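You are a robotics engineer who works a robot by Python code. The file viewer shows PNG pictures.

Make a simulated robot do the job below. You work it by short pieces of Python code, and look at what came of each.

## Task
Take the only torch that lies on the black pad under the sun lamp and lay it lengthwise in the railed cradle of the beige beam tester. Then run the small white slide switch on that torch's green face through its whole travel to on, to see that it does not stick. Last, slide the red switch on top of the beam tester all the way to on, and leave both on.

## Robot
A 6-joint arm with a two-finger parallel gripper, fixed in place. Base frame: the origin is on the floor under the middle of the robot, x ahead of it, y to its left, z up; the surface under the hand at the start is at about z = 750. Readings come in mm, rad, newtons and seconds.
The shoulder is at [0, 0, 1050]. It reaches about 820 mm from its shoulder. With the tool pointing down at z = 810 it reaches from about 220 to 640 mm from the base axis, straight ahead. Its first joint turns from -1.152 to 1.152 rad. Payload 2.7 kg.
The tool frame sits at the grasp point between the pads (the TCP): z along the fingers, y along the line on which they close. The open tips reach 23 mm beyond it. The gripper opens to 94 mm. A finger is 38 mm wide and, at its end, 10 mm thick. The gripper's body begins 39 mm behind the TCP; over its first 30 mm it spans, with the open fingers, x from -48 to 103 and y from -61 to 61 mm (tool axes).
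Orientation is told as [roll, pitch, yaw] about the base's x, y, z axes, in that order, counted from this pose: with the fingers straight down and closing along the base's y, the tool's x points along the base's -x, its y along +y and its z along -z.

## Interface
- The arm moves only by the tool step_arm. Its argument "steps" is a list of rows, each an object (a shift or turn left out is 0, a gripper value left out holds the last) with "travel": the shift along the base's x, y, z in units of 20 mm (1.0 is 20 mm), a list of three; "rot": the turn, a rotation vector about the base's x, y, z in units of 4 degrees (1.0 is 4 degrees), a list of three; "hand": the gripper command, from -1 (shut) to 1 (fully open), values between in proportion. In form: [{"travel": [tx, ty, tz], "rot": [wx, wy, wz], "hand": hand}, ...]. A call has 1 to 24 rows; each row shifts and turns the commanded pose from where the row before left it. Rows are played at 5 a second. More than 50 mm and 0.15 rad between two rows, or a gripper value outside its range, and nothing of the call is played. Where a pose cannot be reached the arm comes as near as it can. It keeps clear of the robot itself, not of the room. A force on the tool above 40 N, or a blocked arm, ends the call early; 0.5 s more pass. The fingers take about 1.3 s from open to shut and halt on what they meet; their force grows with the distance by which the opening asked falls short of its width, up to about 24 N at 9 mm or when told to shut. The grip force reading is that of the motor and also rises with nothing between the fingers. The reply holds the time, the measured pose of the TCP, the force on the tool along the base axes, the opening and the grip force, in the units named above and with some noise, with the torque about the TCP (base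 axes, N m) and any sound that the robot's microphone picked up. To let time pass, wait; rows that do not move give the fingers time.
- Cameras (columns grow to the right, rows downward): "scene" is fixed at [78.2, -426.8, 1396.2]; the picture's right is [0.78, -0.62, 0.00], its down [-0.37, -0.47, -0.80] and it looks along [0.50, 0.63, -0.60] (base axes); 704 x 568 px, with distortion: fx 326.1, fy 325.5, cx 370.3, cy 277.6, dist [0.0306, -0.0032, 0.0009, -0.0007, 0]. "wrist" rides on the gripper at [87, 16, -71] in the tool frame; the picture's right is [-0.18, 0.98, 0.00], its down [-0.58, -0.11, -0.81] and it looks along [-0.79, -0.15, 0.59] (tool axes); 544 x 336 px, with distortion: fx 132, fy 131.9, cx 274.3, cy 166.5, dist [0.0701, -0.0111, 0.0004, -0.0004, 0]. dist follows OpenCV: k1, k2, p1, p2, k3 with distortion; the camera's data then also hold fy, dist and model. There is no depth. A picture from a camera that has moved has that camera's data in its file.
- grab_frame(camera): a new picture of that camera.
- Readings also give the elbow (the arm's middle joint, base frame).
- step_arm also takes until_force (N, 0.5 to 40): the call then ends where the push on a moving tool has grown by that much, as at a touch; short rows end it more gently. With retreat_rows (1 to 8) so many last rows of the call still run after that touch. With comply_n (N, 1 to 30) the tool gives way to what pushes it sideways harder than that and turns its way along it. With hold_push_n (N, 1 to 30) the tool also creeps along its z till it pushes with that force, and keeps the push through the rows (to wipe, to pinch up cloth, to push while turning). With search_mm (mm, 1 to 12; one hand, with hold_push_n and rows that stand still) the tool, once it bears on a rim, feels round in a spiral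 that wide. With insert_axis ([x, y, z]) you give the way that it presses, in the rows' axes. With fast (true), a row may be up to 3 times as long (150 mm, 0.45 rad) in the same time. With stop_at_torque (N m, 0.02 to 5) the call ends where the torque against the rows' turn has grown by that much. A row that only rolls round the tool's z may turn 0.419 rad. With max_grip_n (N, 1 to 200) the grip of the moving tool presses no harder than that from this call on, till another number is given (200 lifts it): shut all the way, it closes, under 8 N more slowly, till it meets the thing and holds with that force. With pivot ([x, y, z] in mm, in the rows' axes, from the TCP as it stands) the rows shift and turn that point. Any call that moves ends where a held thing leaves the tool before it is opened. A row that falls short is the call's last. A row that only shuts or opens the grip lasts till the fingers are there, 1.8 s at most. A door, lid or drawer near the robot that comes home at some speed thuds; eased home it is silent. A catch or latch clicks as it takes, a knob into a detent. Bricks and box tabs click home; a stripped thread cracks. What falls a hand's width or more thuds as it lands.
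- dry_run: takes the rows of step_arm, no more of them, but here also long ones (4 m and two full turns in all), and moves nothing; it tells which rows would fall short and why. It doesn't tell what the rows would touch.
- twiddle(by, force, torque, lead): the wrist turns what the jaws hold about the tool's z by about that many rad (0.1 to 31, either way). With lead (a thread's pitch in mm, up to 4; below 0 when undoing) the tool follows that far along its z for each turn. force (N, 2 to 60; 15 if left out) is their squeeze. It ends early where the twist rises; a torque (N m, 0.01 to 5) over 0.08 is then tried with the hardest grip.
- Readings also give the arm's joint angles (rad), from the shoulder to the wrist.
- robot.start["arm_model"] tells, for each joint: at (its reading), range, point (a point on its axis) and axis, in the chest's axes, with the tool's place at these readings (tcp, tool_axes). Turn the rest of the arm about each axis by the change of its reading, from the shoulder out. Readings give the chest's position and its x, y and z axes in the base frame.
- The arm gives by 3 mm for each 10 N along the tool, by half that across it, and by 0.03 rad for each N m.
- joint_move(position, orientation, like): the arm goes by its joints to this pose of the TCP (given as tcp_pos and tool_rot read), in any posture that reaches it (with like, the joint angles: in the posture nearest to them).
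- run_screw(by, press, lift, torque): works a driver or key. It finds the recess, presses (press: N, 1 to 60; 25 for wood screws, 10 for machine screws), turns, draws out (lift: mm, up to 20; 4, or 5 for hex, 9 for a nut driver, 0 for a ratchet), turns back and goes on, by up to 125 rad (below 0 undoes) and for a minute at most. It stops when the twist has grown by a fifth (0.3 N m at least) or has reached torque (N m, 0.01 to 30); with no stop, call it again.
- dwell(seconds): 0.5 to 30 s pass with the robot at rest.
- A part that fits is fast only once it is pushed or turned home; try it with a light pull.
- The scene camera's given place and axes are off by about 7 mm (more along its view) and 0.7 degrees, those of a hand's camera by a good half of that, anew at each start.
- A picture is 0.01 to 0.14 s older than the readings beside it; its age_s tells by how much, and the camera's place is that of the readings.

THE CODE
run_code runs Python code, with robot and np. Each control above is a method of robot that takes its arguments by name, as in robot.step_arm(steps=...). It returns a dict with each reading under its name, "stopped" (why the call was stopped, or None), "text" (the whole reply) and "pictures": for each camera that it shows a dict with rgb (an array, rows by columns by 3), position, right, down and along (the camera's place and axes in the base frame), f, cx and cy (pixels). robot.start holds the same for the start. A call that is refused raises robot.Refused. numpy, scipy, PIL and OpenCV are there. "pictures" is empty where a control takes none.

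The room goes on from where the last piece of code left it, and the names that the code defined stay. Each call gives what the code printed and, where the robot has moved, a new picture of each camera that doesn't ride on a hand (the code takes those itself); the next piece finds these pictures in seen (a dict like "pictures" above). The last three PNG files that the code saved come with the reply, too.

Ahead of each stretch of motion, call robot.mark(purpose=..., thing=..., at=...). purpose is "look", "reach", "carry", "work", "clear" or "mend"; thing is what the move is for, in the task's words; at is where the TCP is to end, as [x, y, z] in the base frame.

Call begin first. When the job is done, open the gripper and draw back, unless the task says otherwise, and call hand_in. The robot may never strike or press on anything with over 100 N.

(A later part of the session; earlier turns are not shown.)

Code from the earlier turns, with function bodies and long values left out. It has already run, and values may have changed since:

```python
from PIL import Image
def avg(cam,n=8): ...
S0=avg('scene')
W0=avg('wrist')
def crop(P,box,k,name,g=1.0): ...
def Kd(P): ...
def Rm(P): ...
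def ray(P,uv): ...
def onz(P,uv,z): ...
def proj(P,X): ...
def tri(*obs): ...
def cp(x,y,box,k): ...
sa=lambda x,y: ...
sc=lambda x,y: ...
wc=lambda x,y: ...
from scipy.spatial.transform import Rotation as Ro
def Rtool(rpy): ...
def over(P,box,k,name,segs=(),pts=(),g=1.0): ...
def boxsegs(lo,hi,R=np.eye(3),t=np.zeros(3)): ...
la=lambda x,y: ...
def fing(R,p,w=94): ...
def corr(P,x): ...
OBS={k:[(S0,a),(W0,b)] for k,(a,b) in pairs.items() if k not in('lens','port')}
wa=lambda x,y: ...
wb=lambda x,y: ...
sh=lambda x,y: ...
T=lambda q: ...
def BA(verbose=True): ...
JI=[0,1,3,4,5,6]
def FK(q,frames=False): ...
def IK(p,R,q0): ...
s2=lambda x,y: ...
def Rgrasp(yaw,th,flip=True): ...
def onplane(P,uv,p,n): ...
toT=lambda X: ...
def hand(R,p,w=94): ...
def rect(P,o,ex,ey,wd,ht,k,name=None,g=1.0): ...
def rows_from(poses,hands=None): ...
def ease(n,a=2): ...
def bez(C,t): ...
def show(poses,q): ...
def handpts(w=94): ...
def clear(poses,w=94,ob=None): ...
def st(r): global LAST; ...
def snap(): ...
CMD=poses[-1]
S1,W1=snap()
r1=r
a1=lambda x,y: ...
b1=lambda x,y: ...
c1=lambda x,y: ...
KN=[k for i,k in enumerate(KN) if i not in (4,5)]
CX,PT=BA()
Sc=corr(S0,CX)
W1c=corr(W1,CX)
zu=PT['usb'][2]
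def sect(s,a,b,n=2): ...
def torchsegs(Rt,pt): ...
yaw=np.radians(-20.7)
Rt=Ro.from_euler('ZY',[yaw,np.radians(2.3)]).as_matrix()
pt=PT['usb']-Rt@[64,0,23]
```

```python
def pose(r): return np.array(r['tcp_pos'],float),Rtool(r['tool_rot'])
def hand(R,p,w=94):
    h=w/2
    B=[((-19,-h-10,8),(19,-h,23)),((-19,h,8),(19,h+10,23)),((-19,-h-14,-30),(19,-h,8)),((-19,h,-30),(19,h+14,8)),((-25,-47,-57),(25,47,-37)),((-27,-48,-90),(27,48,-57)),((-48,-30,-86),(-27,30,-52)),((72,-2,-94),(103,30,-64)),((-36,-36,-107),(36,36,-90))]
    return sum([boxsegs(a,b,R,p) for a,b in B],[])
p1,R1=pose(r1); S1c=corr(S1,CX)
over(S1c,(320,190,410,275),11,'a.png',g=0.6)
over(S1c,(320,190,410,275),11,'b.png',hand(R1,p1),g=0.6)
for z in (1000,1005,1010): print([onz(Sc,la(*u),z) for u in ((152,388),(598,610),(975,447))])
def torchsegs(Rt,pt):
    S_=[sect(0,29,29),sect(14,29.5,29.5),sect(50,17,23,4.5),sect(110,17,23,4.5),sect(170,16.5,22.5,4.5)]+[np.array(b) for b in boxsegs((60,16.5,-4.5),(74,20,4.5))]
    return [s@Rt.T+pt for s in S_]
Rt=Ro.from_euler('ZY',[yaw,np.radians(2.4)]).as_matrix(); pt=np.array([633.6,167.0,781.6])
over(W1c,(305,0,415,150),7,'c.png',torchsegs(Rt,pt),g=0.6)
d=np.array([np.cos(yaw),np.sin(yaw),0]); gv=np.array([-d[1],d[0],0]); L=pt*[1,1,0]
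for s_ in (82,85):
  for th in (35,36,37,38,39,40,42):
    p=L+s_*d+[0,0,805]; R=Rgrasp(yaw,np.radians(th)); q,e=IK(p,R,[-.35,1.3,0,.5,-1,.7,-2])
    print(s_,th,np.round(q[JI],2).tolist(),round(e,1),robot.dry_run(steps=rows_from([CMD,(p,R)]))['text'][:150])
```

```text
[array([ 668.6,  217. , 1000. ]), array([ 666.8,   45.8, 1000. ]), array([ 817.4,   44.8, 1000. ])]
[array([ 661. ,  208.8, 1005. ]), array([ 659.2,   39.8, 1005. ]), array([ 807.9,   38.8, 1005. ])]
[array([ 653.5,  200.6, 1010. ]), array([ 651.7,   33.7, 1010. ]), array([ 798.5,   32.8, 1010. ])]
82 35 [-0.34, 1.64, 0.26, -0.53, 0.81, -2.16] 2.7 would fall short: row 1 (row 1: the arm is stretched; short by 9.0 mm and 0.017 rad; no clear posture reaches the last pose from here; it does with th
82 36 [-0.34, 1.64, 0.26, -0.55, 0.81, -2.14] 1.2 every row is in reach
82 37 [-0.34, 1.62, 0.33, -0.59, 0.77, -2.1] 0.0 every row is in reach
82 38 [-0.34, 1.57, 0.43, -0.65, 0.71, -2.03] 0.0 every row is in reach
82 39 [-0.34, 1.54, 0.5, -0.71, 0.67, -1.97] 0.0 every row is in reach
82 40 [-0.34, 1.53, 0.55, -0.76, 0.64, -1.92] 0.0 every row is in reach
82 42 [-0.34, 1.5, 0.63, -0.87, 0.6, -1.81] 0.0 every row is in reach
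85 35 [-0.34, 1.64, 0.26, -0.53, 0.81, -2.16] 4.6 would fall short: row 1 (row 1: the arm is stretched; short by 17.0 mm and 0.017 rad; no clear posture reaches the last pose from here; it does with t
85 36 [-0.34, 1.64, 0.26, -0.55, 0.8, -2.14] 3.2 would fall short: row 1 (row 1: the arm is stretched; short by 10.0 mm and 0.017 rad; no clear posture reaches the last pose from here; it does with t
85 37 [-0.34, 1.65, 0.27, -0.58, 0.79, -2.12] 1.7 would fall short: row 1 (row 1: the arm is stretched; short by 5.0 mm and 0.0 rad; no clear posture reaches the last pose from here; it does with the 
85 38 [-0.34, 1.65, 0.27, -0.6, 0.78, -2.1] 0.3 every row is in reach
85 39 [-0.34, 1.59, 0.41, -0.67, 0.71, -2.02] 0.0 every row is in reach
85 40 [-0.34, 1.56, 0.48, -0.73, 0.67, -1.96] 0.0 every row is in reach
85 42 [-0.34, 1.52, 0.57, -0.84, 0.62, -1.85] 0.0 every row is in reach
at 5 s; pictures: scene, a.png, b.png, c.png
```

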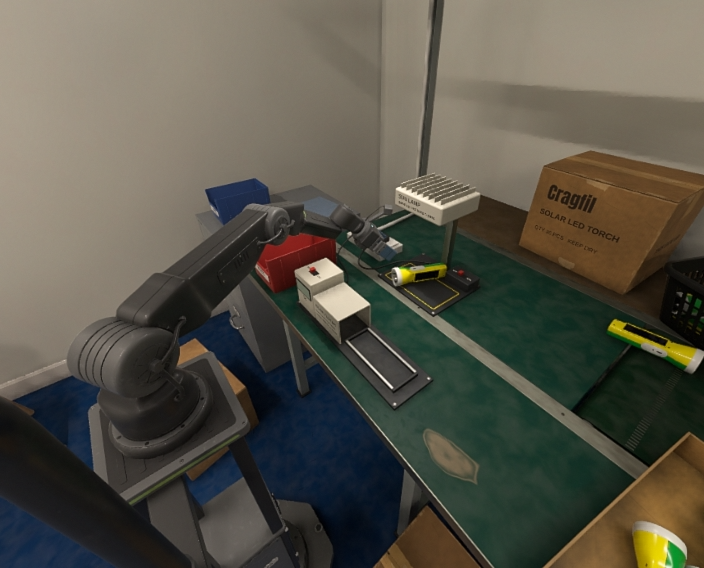

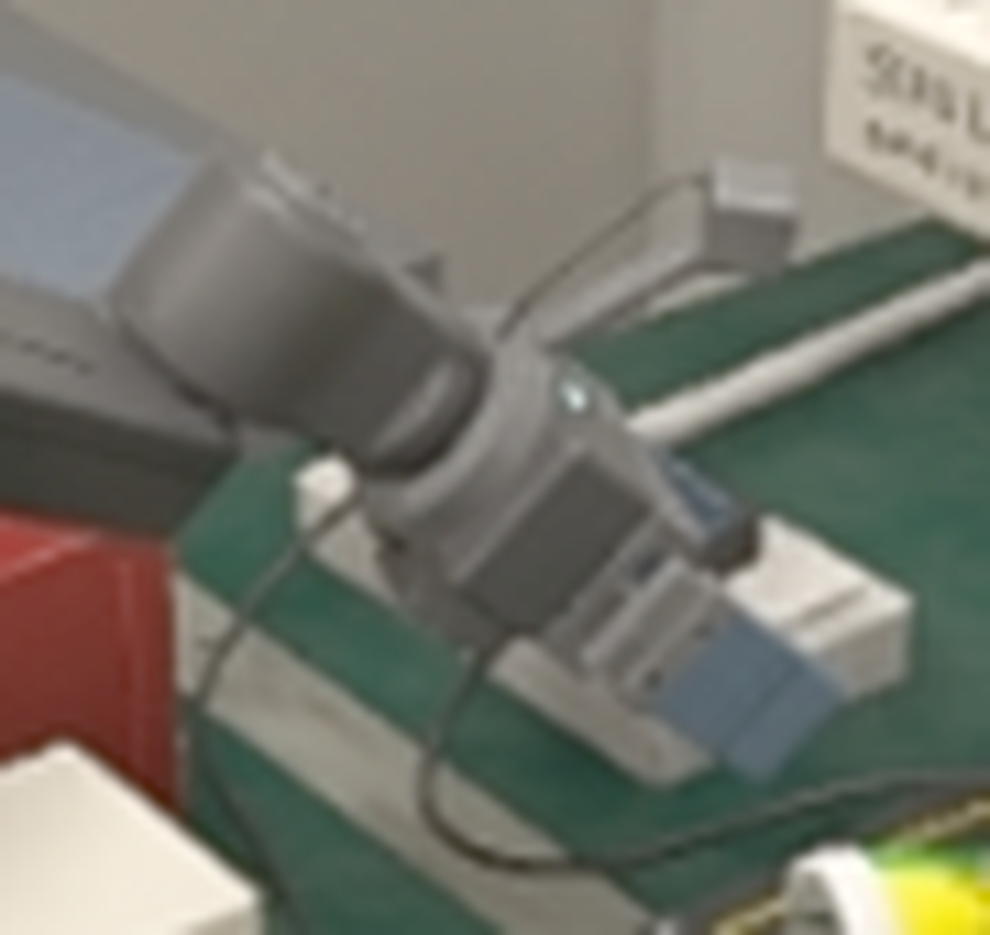

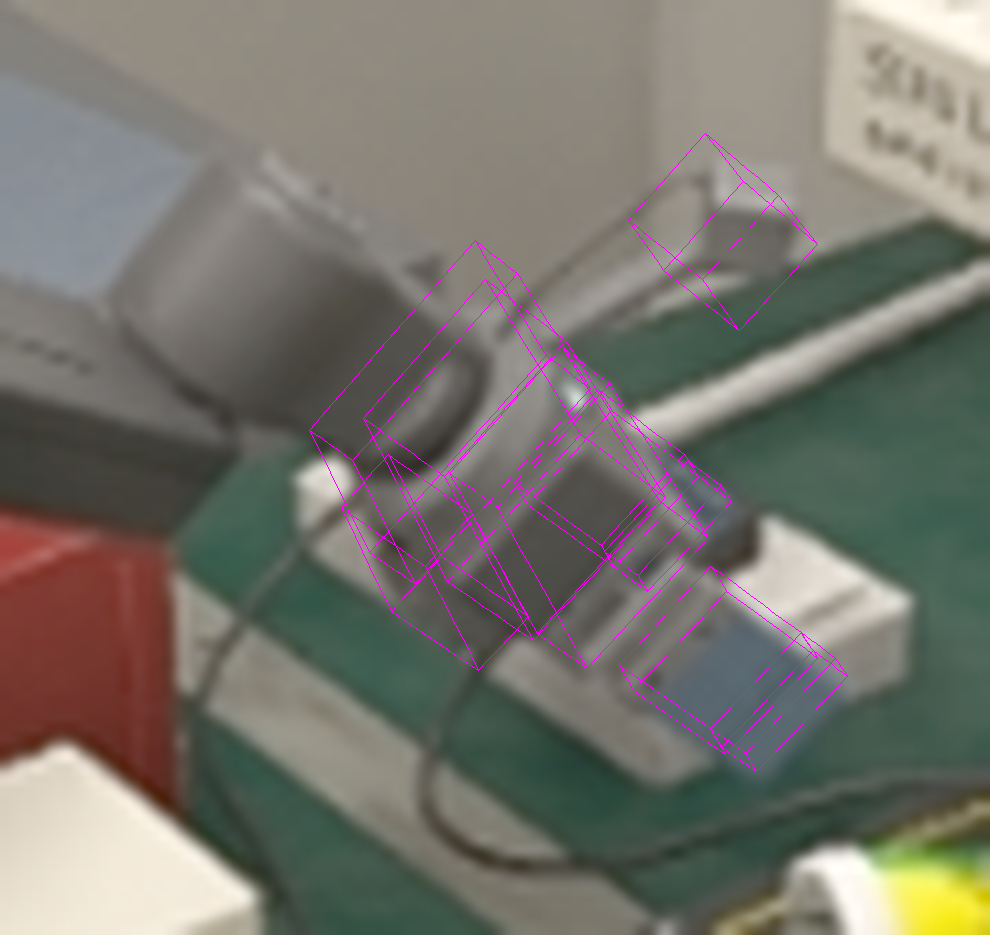

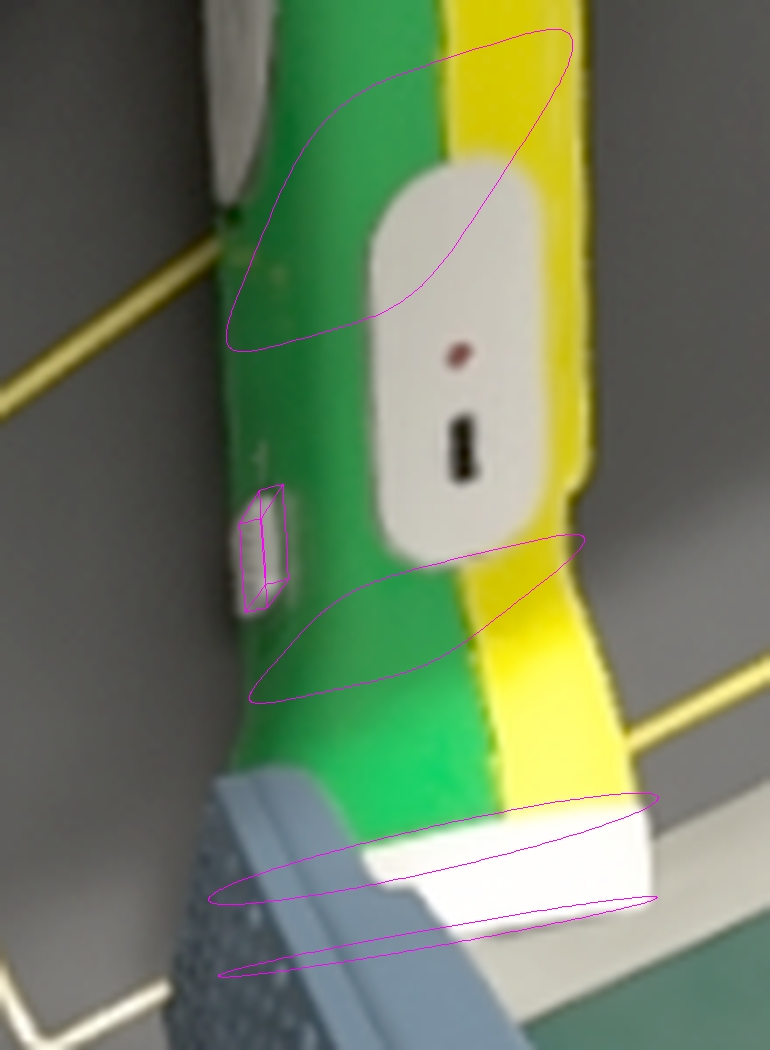

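```python
from scipy.spatial.transform import Slerp
def path(C,Ra,Rb,n,a=2,rf=lambda t:t):
    sl=Slerp([0,1],Ro.from_matrix([Ra,Rb])); return [(bez(C,t),sl(min(1,max(0,rf(t)))).as_matrix()) for t in ease(n,a)]
hw=lambda w:w/47-1
Rg=Rgrasp(yaw,np.radians(40)); ppre=L+66*d+[0,0,838]
poses=path([CMD[0],ppre+60*gv-8*d+[0,0,16],ppre+10*gv-4*d+[0,0,14],ppre],CMD[1],Rg,7)
show(poses,r1['joint angles']); print(clear(poses))
H=handpts(94)
print([round(float((H@R.T+p)[:,2].min()),1) for p,R in poses])
rows=rows_from(poses,[None,None,None,hw(84),hw(74),hw(64),hw(64)])
robot.mark(purpose='reach',thing='torch on the black pad',at=ppre.tolist())
r2=st(robot.step_arm(steps=rows)); CMD=poses[-1]; print(CMD[0])
S2,W2=snap(); W2c=corr(W2,CX); S2c=corr(S2,CX)
over(W2c,(180,0,380,200),5,'a.png',torchsegs(Rt,pt),g=0.6)
over(W2c,(180,0,380,200),5,'b.png',g=0.6)
over(S2c,(340,190,460,300),9,'c.png',g=0.6)
```

```text
[660. 262. 852.] [-0.56, 1.37, 0.77, -1.02, 0.75, -1.5] 0.0 wrist [545.2 308.3 971.4] cam [662.7 243.7 963.9]
[669.  250.3 852.3] [-0.53, 1.39, 0.74, -0.99, 0.74, -1.56] 0.0 wrist [554.9 296.1 972.6] cam [672.4 231.7 964.2]
[682.5 227.9 852.7] [-0.49, 1.4, 0.69, -0.95, 0.73, -1.64] 0.0 wrist [569.9 272.8 974.6] cam [687.4 208.8 964.3]
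[693.6 197.8 852. ] [-0.44, 1.39, 0.7, -0.91, 0.69, -1.71] 0.0 wrist [583.1 241.3 976.5] cam [700.8 177.8 963.4]
[696.9 172.9 849.6] [-0.4, 1.36, 0.76, -0.9, 0.64, -1.73] 0.0 wrist [588.8 214.9 976.5] cam [706.4 152.1 960.7]
[696.3 154.4 845. ] [-0.37, 1.34, 0.82, -0.89, 0.6, -1.75] 0.0 wrist [590.4 195.  974.4] cam [708.  132.8 955.8]
[695.5 146.3 840.6] [-0.35, 1.33, 0.84, -0.88, 0.59, -1.77] 0.0 wrist [591.2 185.9 971.6] cam [708.7 124.2 951.1]
[695.3 143.7 838. ] [-0.35, 1.34, 0.83, -0.87, 0.58, -1.78] 0.0 wrist [591.8 182.7 969.7] cam [709.3 121.3 948.3]
{'lamp': (13, 2), 'bin': (44, 0), 'box': (89, 0), 'hood': (130, 0), 'red': (130, 0), 'table': (52, 7), 'sock': (12, 0)}
[822.4, 822.7, 822.9, 822.2, 819.7, 815.2, 810.8, 808.2]
clock: 6.7
tcp_pos: [696.6, 141.9, 837.9]
tool_rot: [-0.005, 0.703, 2.78]
contact_force: [0.2, -0.2, -0.7]
ft_torque: [-0.03, 0.02, 0.0]
gripper_width: 63.6
finger_force: 0.0
joint angles: [-0.347, 1.335, 0.0, 0.84, -0.873, 0.576, -1.775]
elbow: [298.2, 109.9, 1096.2]
joints allow a turn about the tool's z of: [4.712, -1.222]
chest position: [-0.2, -0.5, 1050.2]
chest axes: [[1.0, 0.0, 0.0], [0.0, 1.0, 0.0], [0.0, 0.0, 1.0]]
[695.3 143.7 838. ]
at 7 s; pictures: scene, a.png, b.png, c.png
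```

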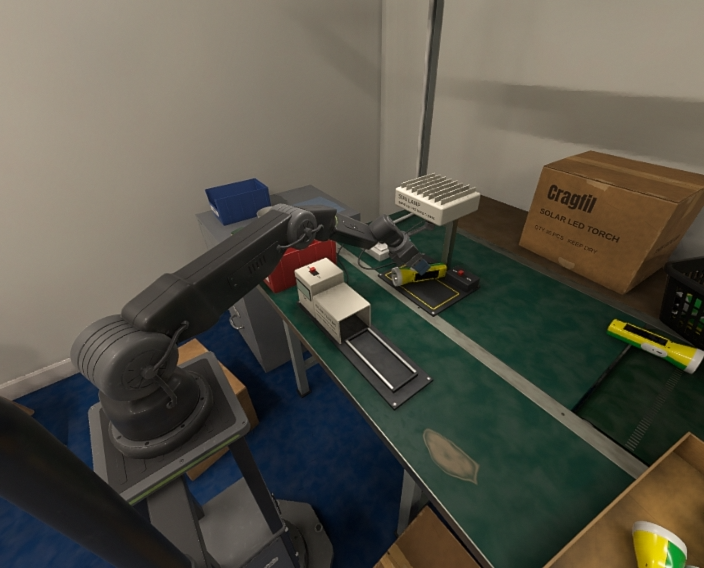

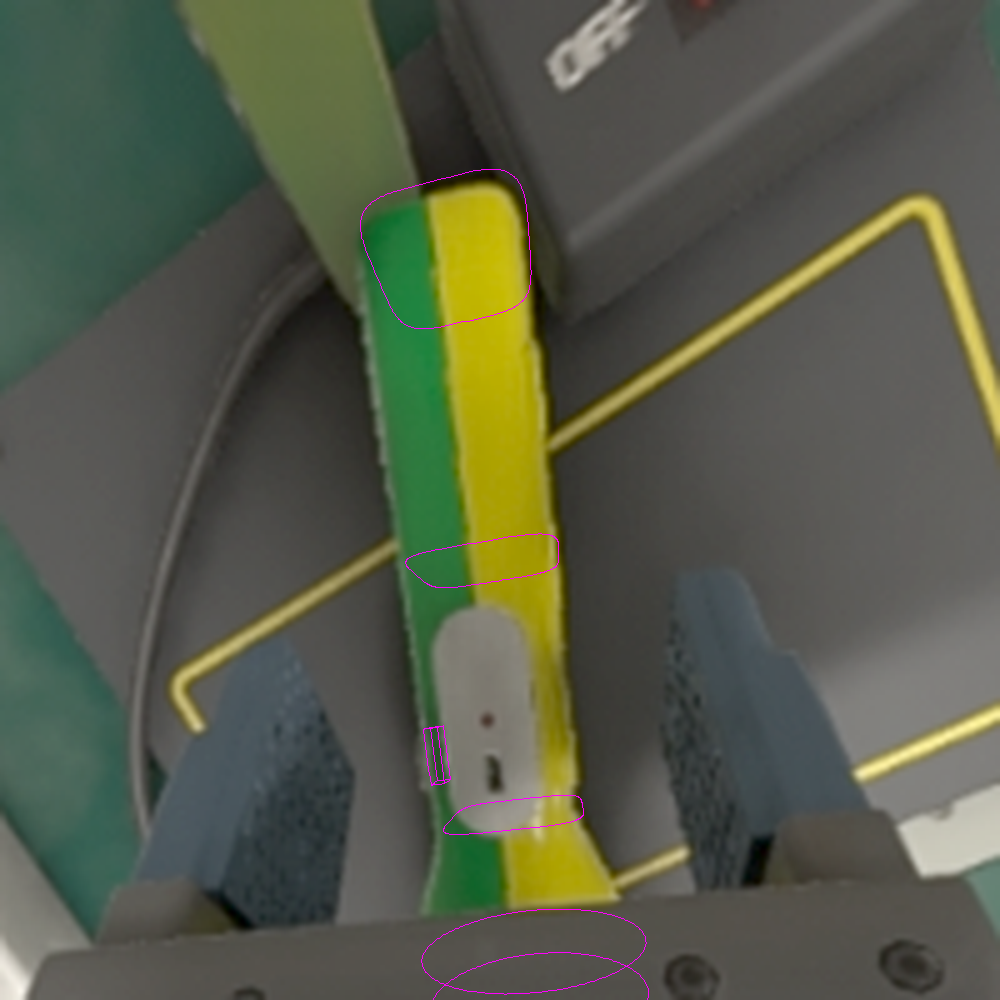

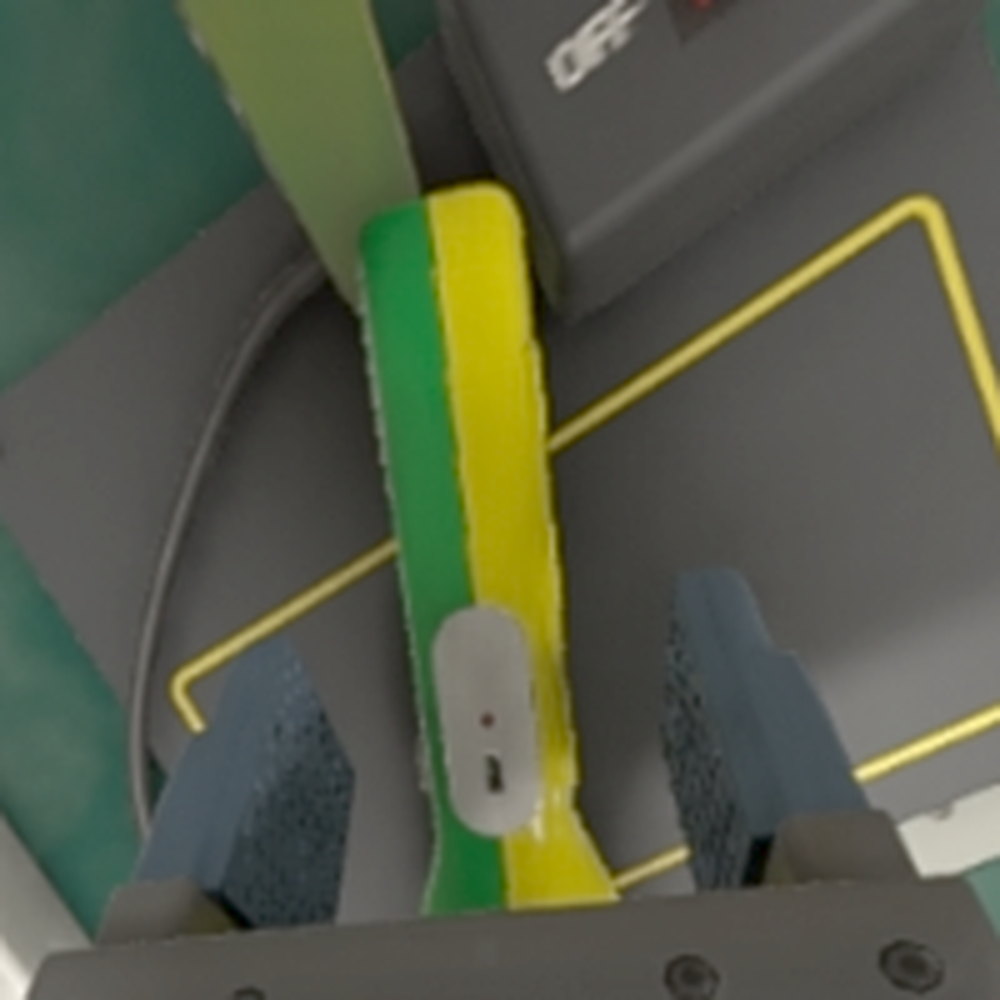

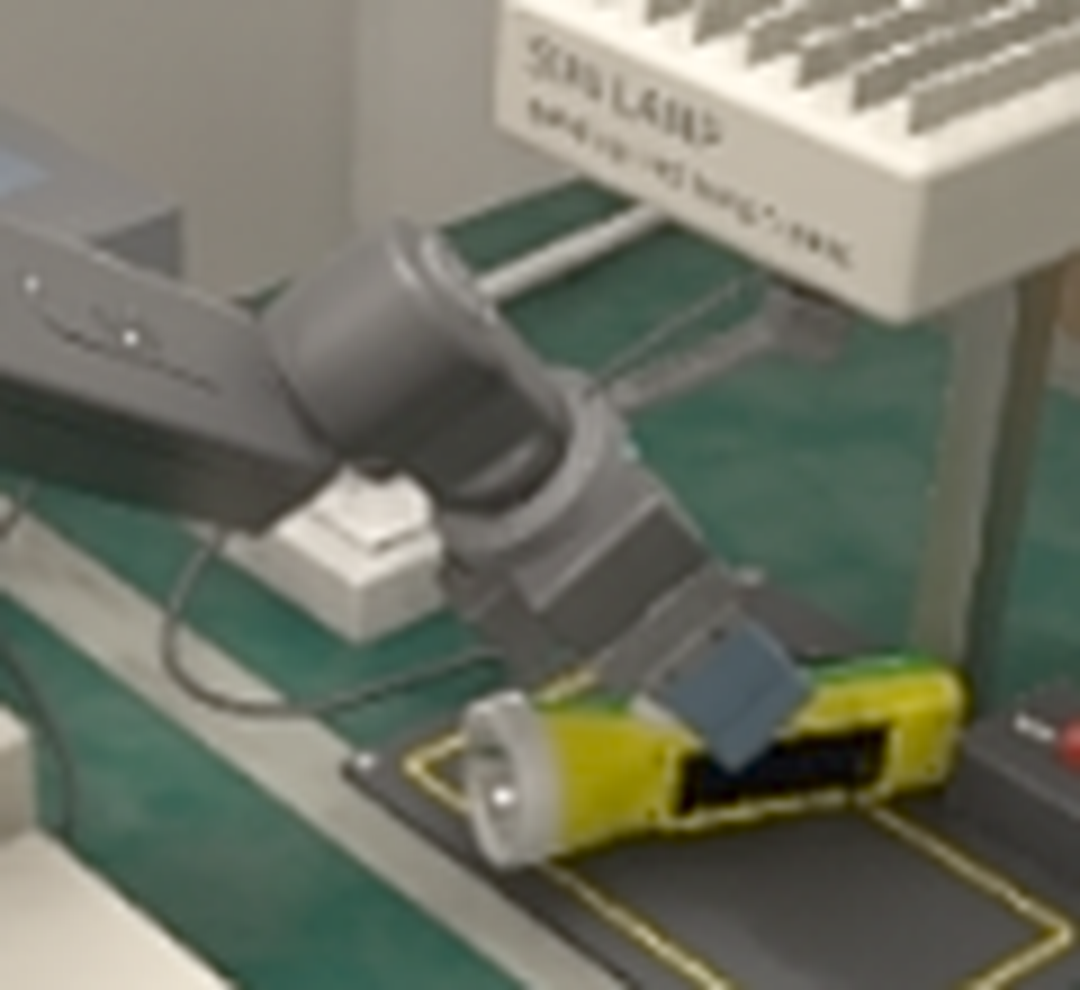

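```python
a2=lambda x,y:cp(x,y,(180,0),5)
OBS['usb'].append((W2,a2(494,773))); OBS['led']=[(W1,a1(874,304)),(W2,a2(487,720))]
OBS['yl far +y'].append((W2,a2(178,686))); OBS['yl far -y']=[(S0,sc(888,637)),(W2,a2(924,204))]
CX,PT=BA(); Sc=corr(S0,CX);Wc=corr(W0,CX);W1c=corr(W1,CX);W2c=corr(W2,CX)
loc=lambda X:Rt.T@(X-pt)
print('usb',loc(PT['usb']),'led',loc(PT['led']))
for k,u,h in [('seam tail',a2(427,198),22),('seam',a2(450,400),22.5),('seam',a2(474,600),22.5),('gedge',a2(360,245),14),('gedge',a2(400,570),10),('yedge',a2(524,240),14),('yedge',a2(540,350),16),('yedge',a2(562,600),16),('yedge',a2(578,780),16),('knob',a2(418,750),0)]:
    print(k,loc(onplane(W2c,u,pt+Rt@[0,0,h],Rt[:,2])))
crop(W2,(250,125,310,185),16,'a.png',0.6)
```

```text
scene [-0.19 -0.41  0.09] [-4.62  4.06  1.71] wrist [-0.26  0.15 -0.19] [-3.31  2.05  3.8 ] cost 15.07090147910748
screw near -y [ 357.9 -142.1  754.1] [0.0, 0.1]
screw far -y [ 462.1 -142.3  754.2] [0.1, 0.1]
hood near [363.1  69.6 834.3] [0.3, 0.8]
hood far [460.2  71.7 835.2] [0.2, 0.3]
box near -y [361.5 193.8 868.1] [0.3, 0.2]
box near +y [360.9 278.7 869.1] [0.1, 0.1]
box far +y [461.3 278.9 869.1] [0.4, 0.3]
red [395.  241.2 880.5] [0.1, 0.0]
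pad screw near +y [633.5 236.4 754.6] [0.2, 0.3, 0.1]
pad screw far +y [832.8 236.1 754.6] [0.1, 0.2, 0.0]
lamp red [799.8  48.6 794.9] [0.1, 0.2]
pad screw near -y [632.8   1.2 754.7] [0.3, 0.1]
yl near -y [645.1  12.1 754. ] [0.1, 0.0]
yl near +y [644.9 224.  754. ] [0.4, 0.1, 0.3]
yl far +y [755.3 224.9 754. ] [0.3, 0.2, 0.9, 0.1]
usb [694.  146.  802.6] [0.1, 0.0, 0.1]
led [704.8 142.  802.4] [0.0, 0.0]
yl far -y [755.6  12.9 753.3] [0.4, 0.1]
[(-0.0, -0.5), (0.3, 1.2), (-0.1, -1.0), (-0.5, 1.0), (0.2, 0.1), (-0.1, 0.2), (-0.3, -0.1)]
usb [63.   1.7 23.7] led [74.5  1.8 23.9]
seam tail [168.    1.4  22. ]
seam [135.9   1.6  22.5]
seam [99.2  1.6 22.5]
gedge [168.3  16.6  14. ]
gedge [109.8  18.9  10. ]
yedge [162.8 -15.4  14. ]
yedge [143.6 -16.5  16. ]
yedge [ 97.3 -16.5  16. ]
yedge [ 58.4 -16.2  16. ]
knob [68.7 23.1  0. ]
at 7 s; pictures: a.png
```

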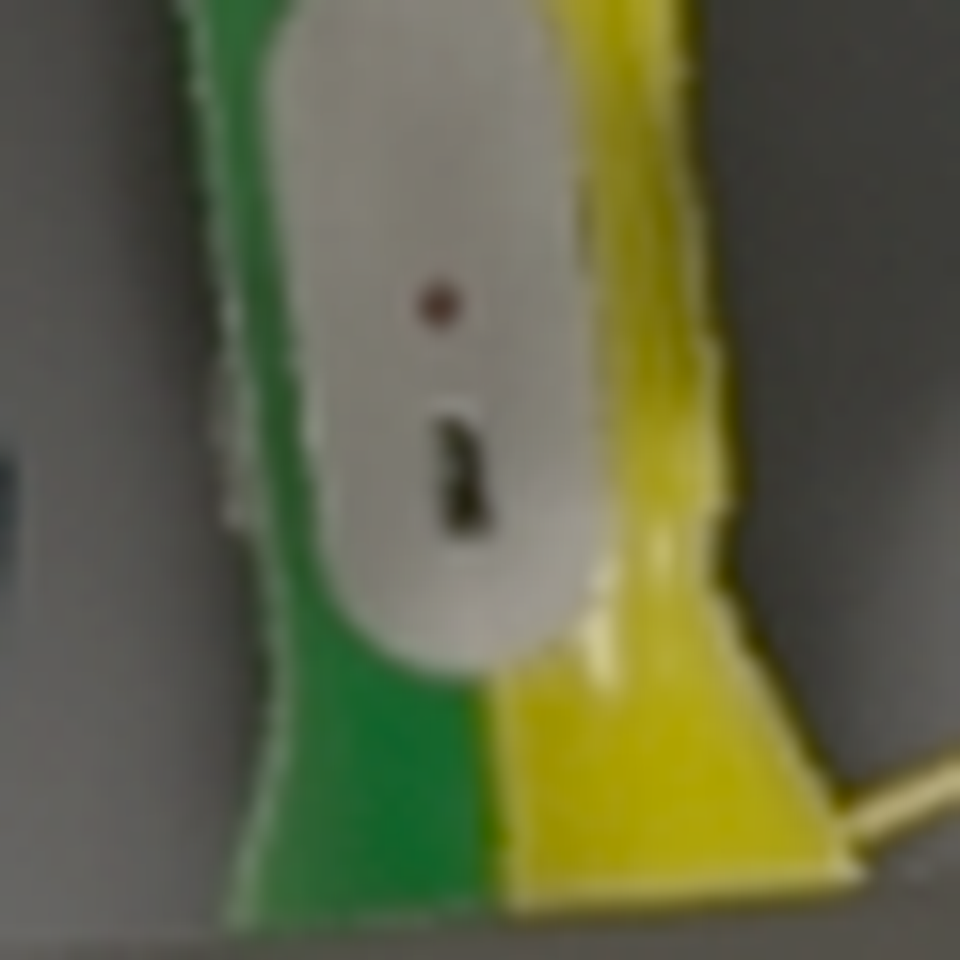

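```python
pt=pt+Rt@[-1,1.3,1.0]; L=pt*[1,1,0]
pg=L+86.5*d+[0,0,804]; cur=pose(r2)
poses=path([cur[0],pg-3*d+[0,0,14],pg],cur[1],Rg,6)
rows=rows_from(poses,[None,None,hw(56),None,None,None])
print(robot.dry_run(steps=rows)['text'],pg)
robot.mark(purpose='reach',thing='torch on the black pad',at=pg.tolist())
r3=st(robot.step_arm(steps=rows,until_force=5))
if r3['stopped'] is None and np.linalg.norm(np.array(r3['tcp_pos'])-pg)<2.5:
    r3=st(robot.step_arm(steps=[{'hand':-1}]))
S3,W3=snap(); W3c=corr(W3,CX); S3c=corr(S3,CX)
over(W3c,(180,0,380,200),5,'a.png',torchsegs(Rt,pt),g=0.6)
over(S3c,(360,215,460,300),11,'c.png',g=0.6)
```

```text
every row is in reach [714.1 138.  804. ]
clock: 9.1
tcp_pos: [712.0, 138.2, 808.0]
tool_rot: [-0.003, 0.687, 2.773]
contact_force: [0.4, -0.2, 0.6]
ft_torque: [-0.03, -0.02, -0.01]
gripper_width: 55.4
finger_force: 0.1
joint angles: [-0.344, 1.557, 0.0, 0.463, -0.703, 0.693, -1.977]
elbow: [302.2, 108.1, 1028.2]
joints allow a turn about the tool's z of: [4.887, -1.047]
chest position: [-0.2, -0.5, 1050.2]
chest axes: [[1.0, 0.0, 0.0], [0.0, 1.0, 0.0], [0.0, 0.0, 1.0]]
stopped in row 6: the force on the tool changed by as much as was asked; the commanded pose now lies on the row's line, as far along as the tool got
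at 9 s; pictures: scene, a.png, c.png
```

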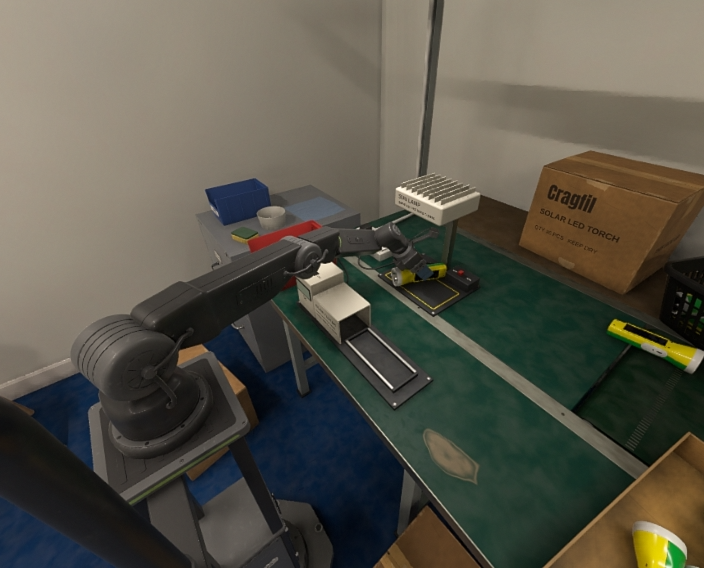

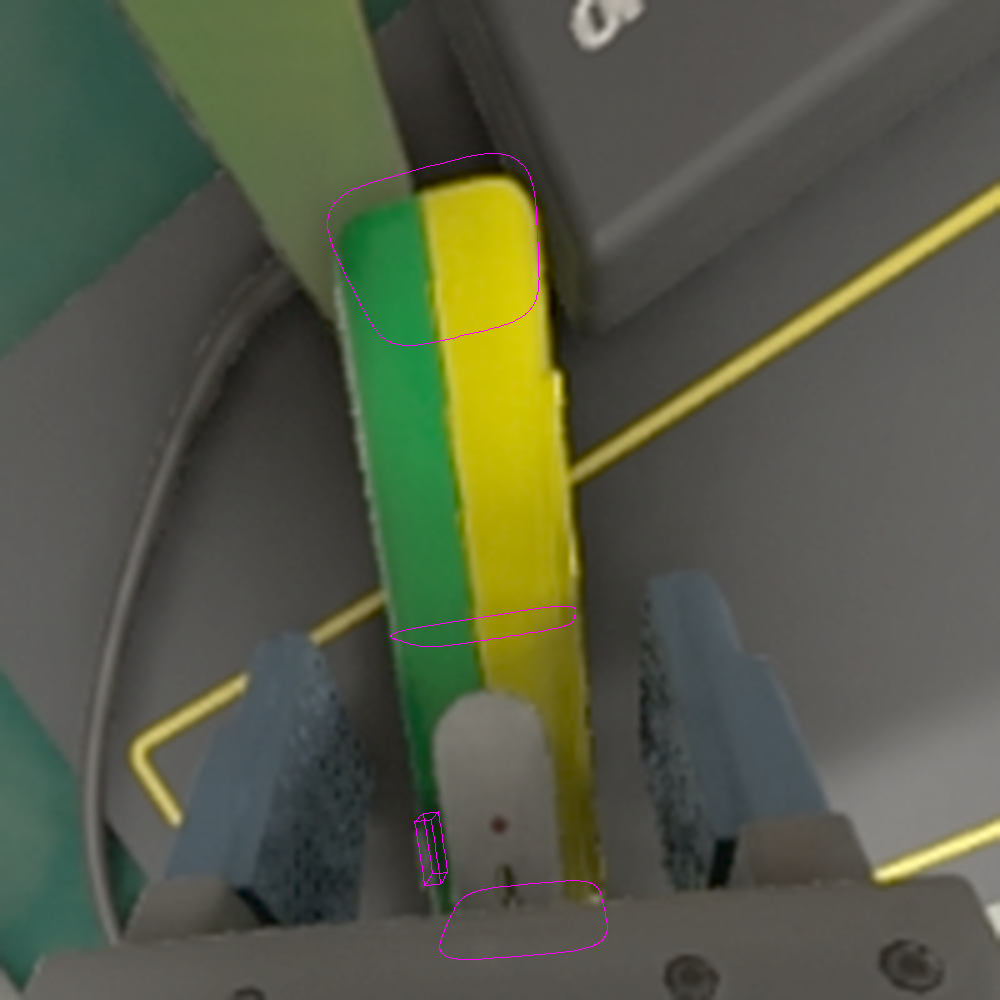

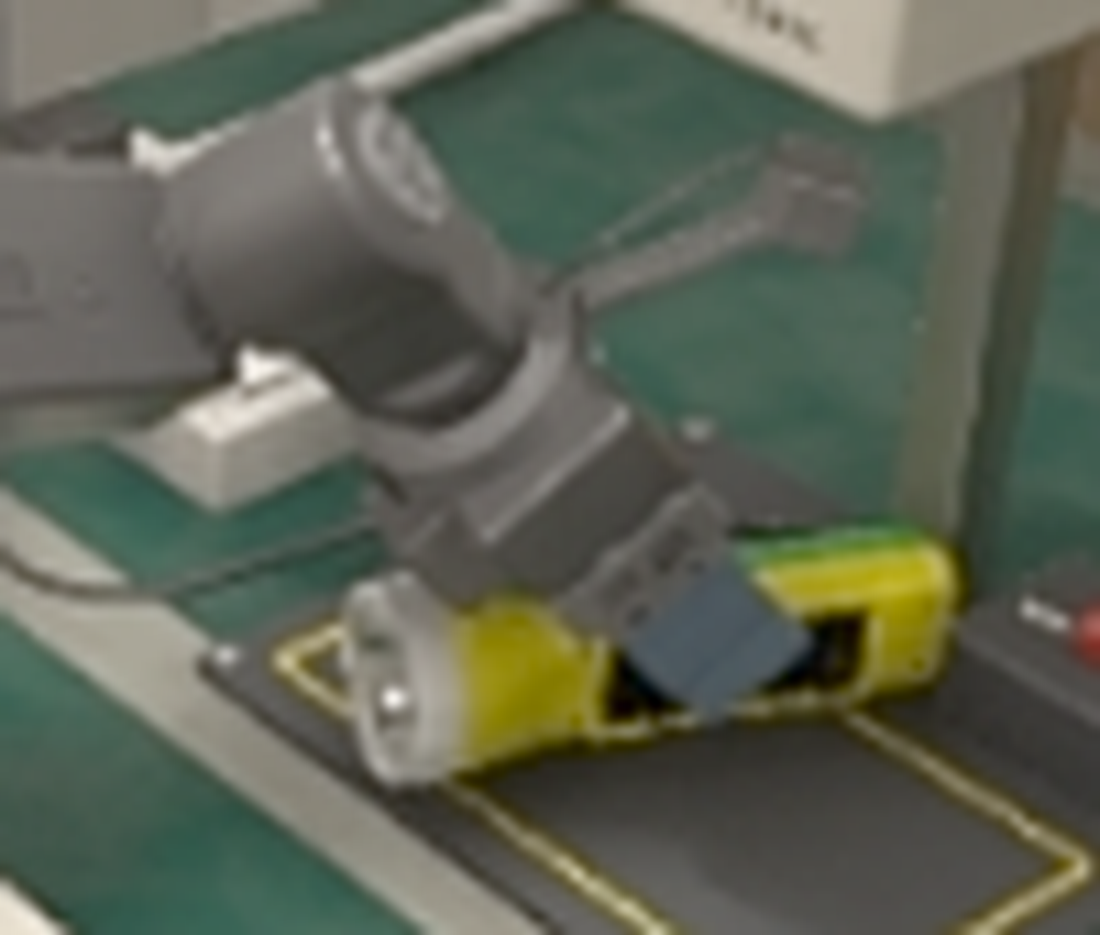

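```python
robot.mark(purpose='reach',thing='torch on the black pad',at=list(r3['tcp_pos']))
r4=st(robot.step_arm(steps=[{'hand':-1}]))
S4,W4=snap(); W4c=corr(W4,CX); S4c=corr(S4,CX)
over(W4c,(180,0,380,200),5,'a.png',torchsegs(Rt,pt),g=0.6)
over(S4c,(360,215,460,300),11,'c.png',torchsegs(Rt,pt),g=0.6)
```

```text
clock: 10.3
tcp_pos: [710.9, 139.9, 809.6]
tool_rot: [0.003, 0.693, 2.778]
contact_force: [0.7, 0.2, 0.3]
mean force: [0.47, 0.04, 0.55]
ft_torque: [-0.04, -0.08, 0.03]
gripper_width: 33.8
finger_force: 24.2
joint angles: [-0.344, 1.541, 0.0, 0.496, -0.726, 0.679, -1.955]
elbow: [304.4, 108.9, 1031.9]
joints allow a turn about the tool's z of: [4.887, -1.047]
chest position: [-0.2, -0.5, 1050.2]
chest axes: [[1.0, 0.0, 0.0], [0.0, 1.0, 0.0], [0.0, 0.0, 1.0]]
at 10 s; pictures: scene, a.png, c.png
```

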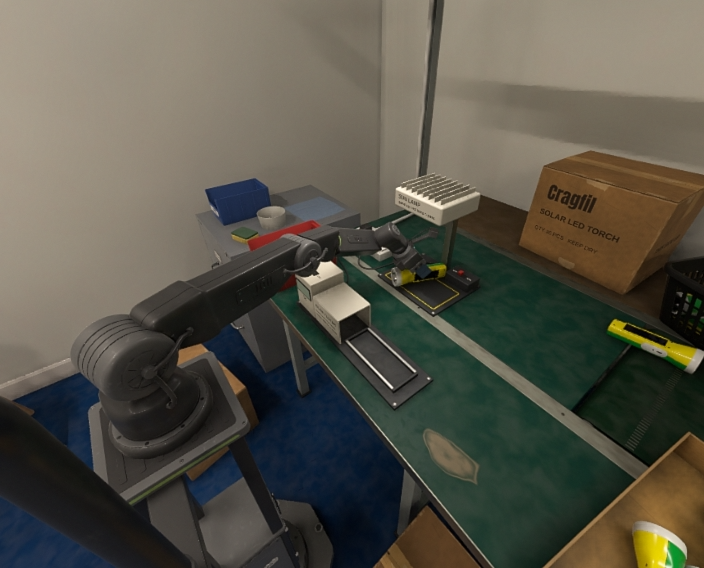

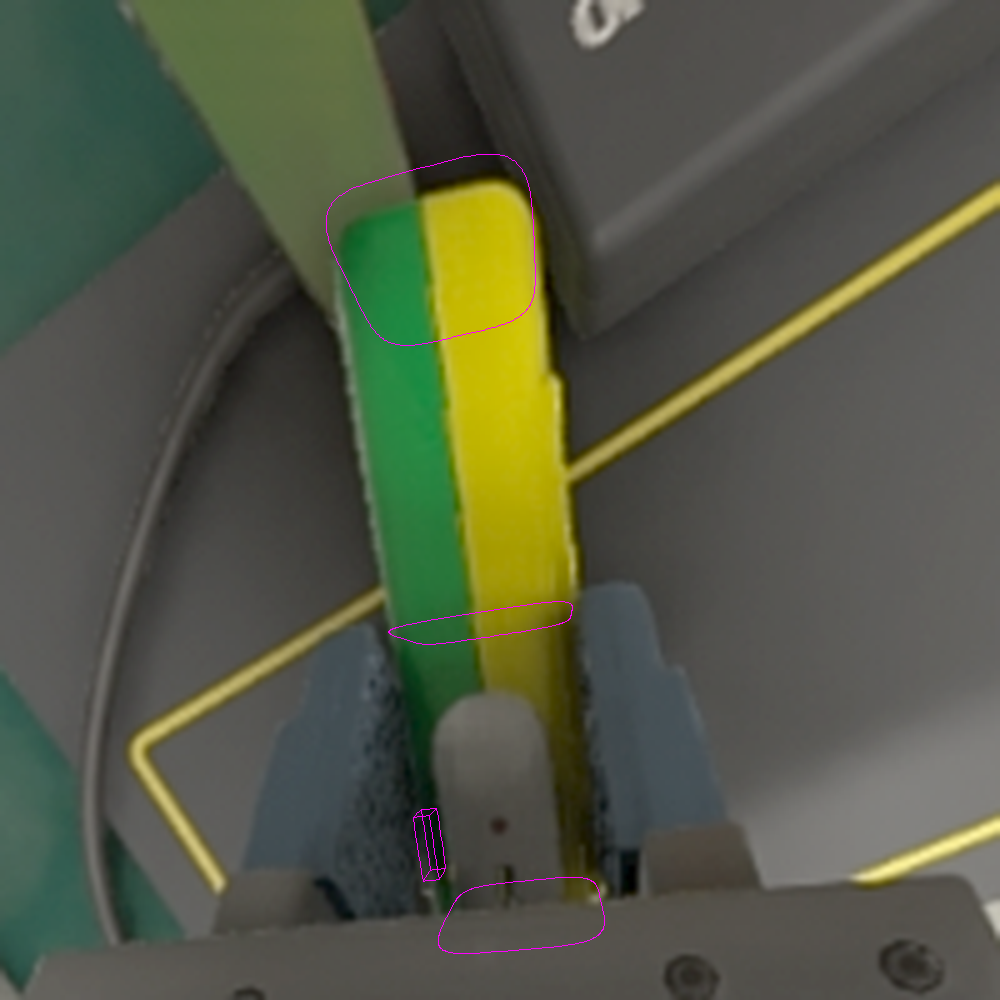

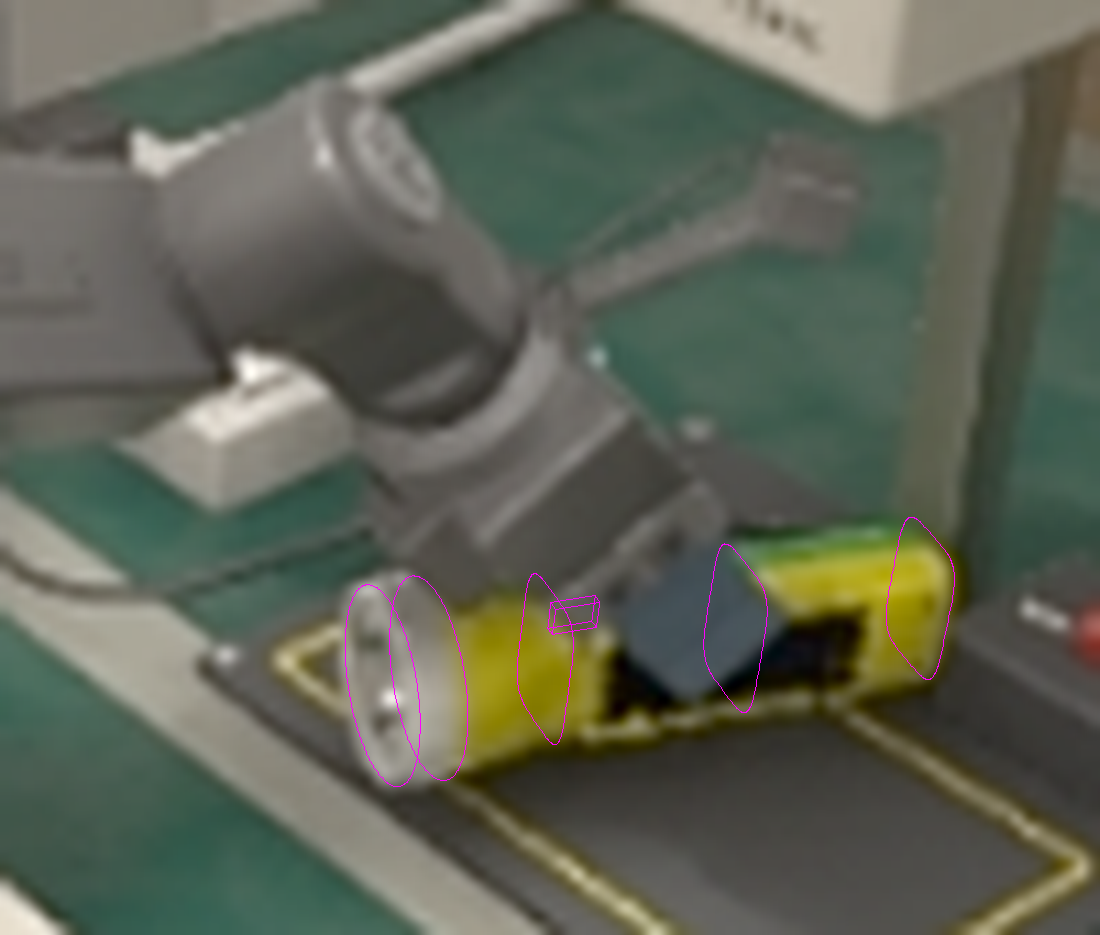

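```python
crop(S0,(335,318,385,358),20,'a.png',0.6)
crop(S0,(380,362,440,414),18,'b.png',0.6)
a=rect(Sc,(350,90,761),(1,0,0),(0,-1,0),125,250,4,None,0.6); b=rect(Wc,(350,90,761),(1,0,0),(0,-1,0),125,250,4,None,0.6)
Image.fromarray(np.hstack([a,b])).save('c.png')
```

```text
at 10 s; pictures: a.png, b.png, c.png
```

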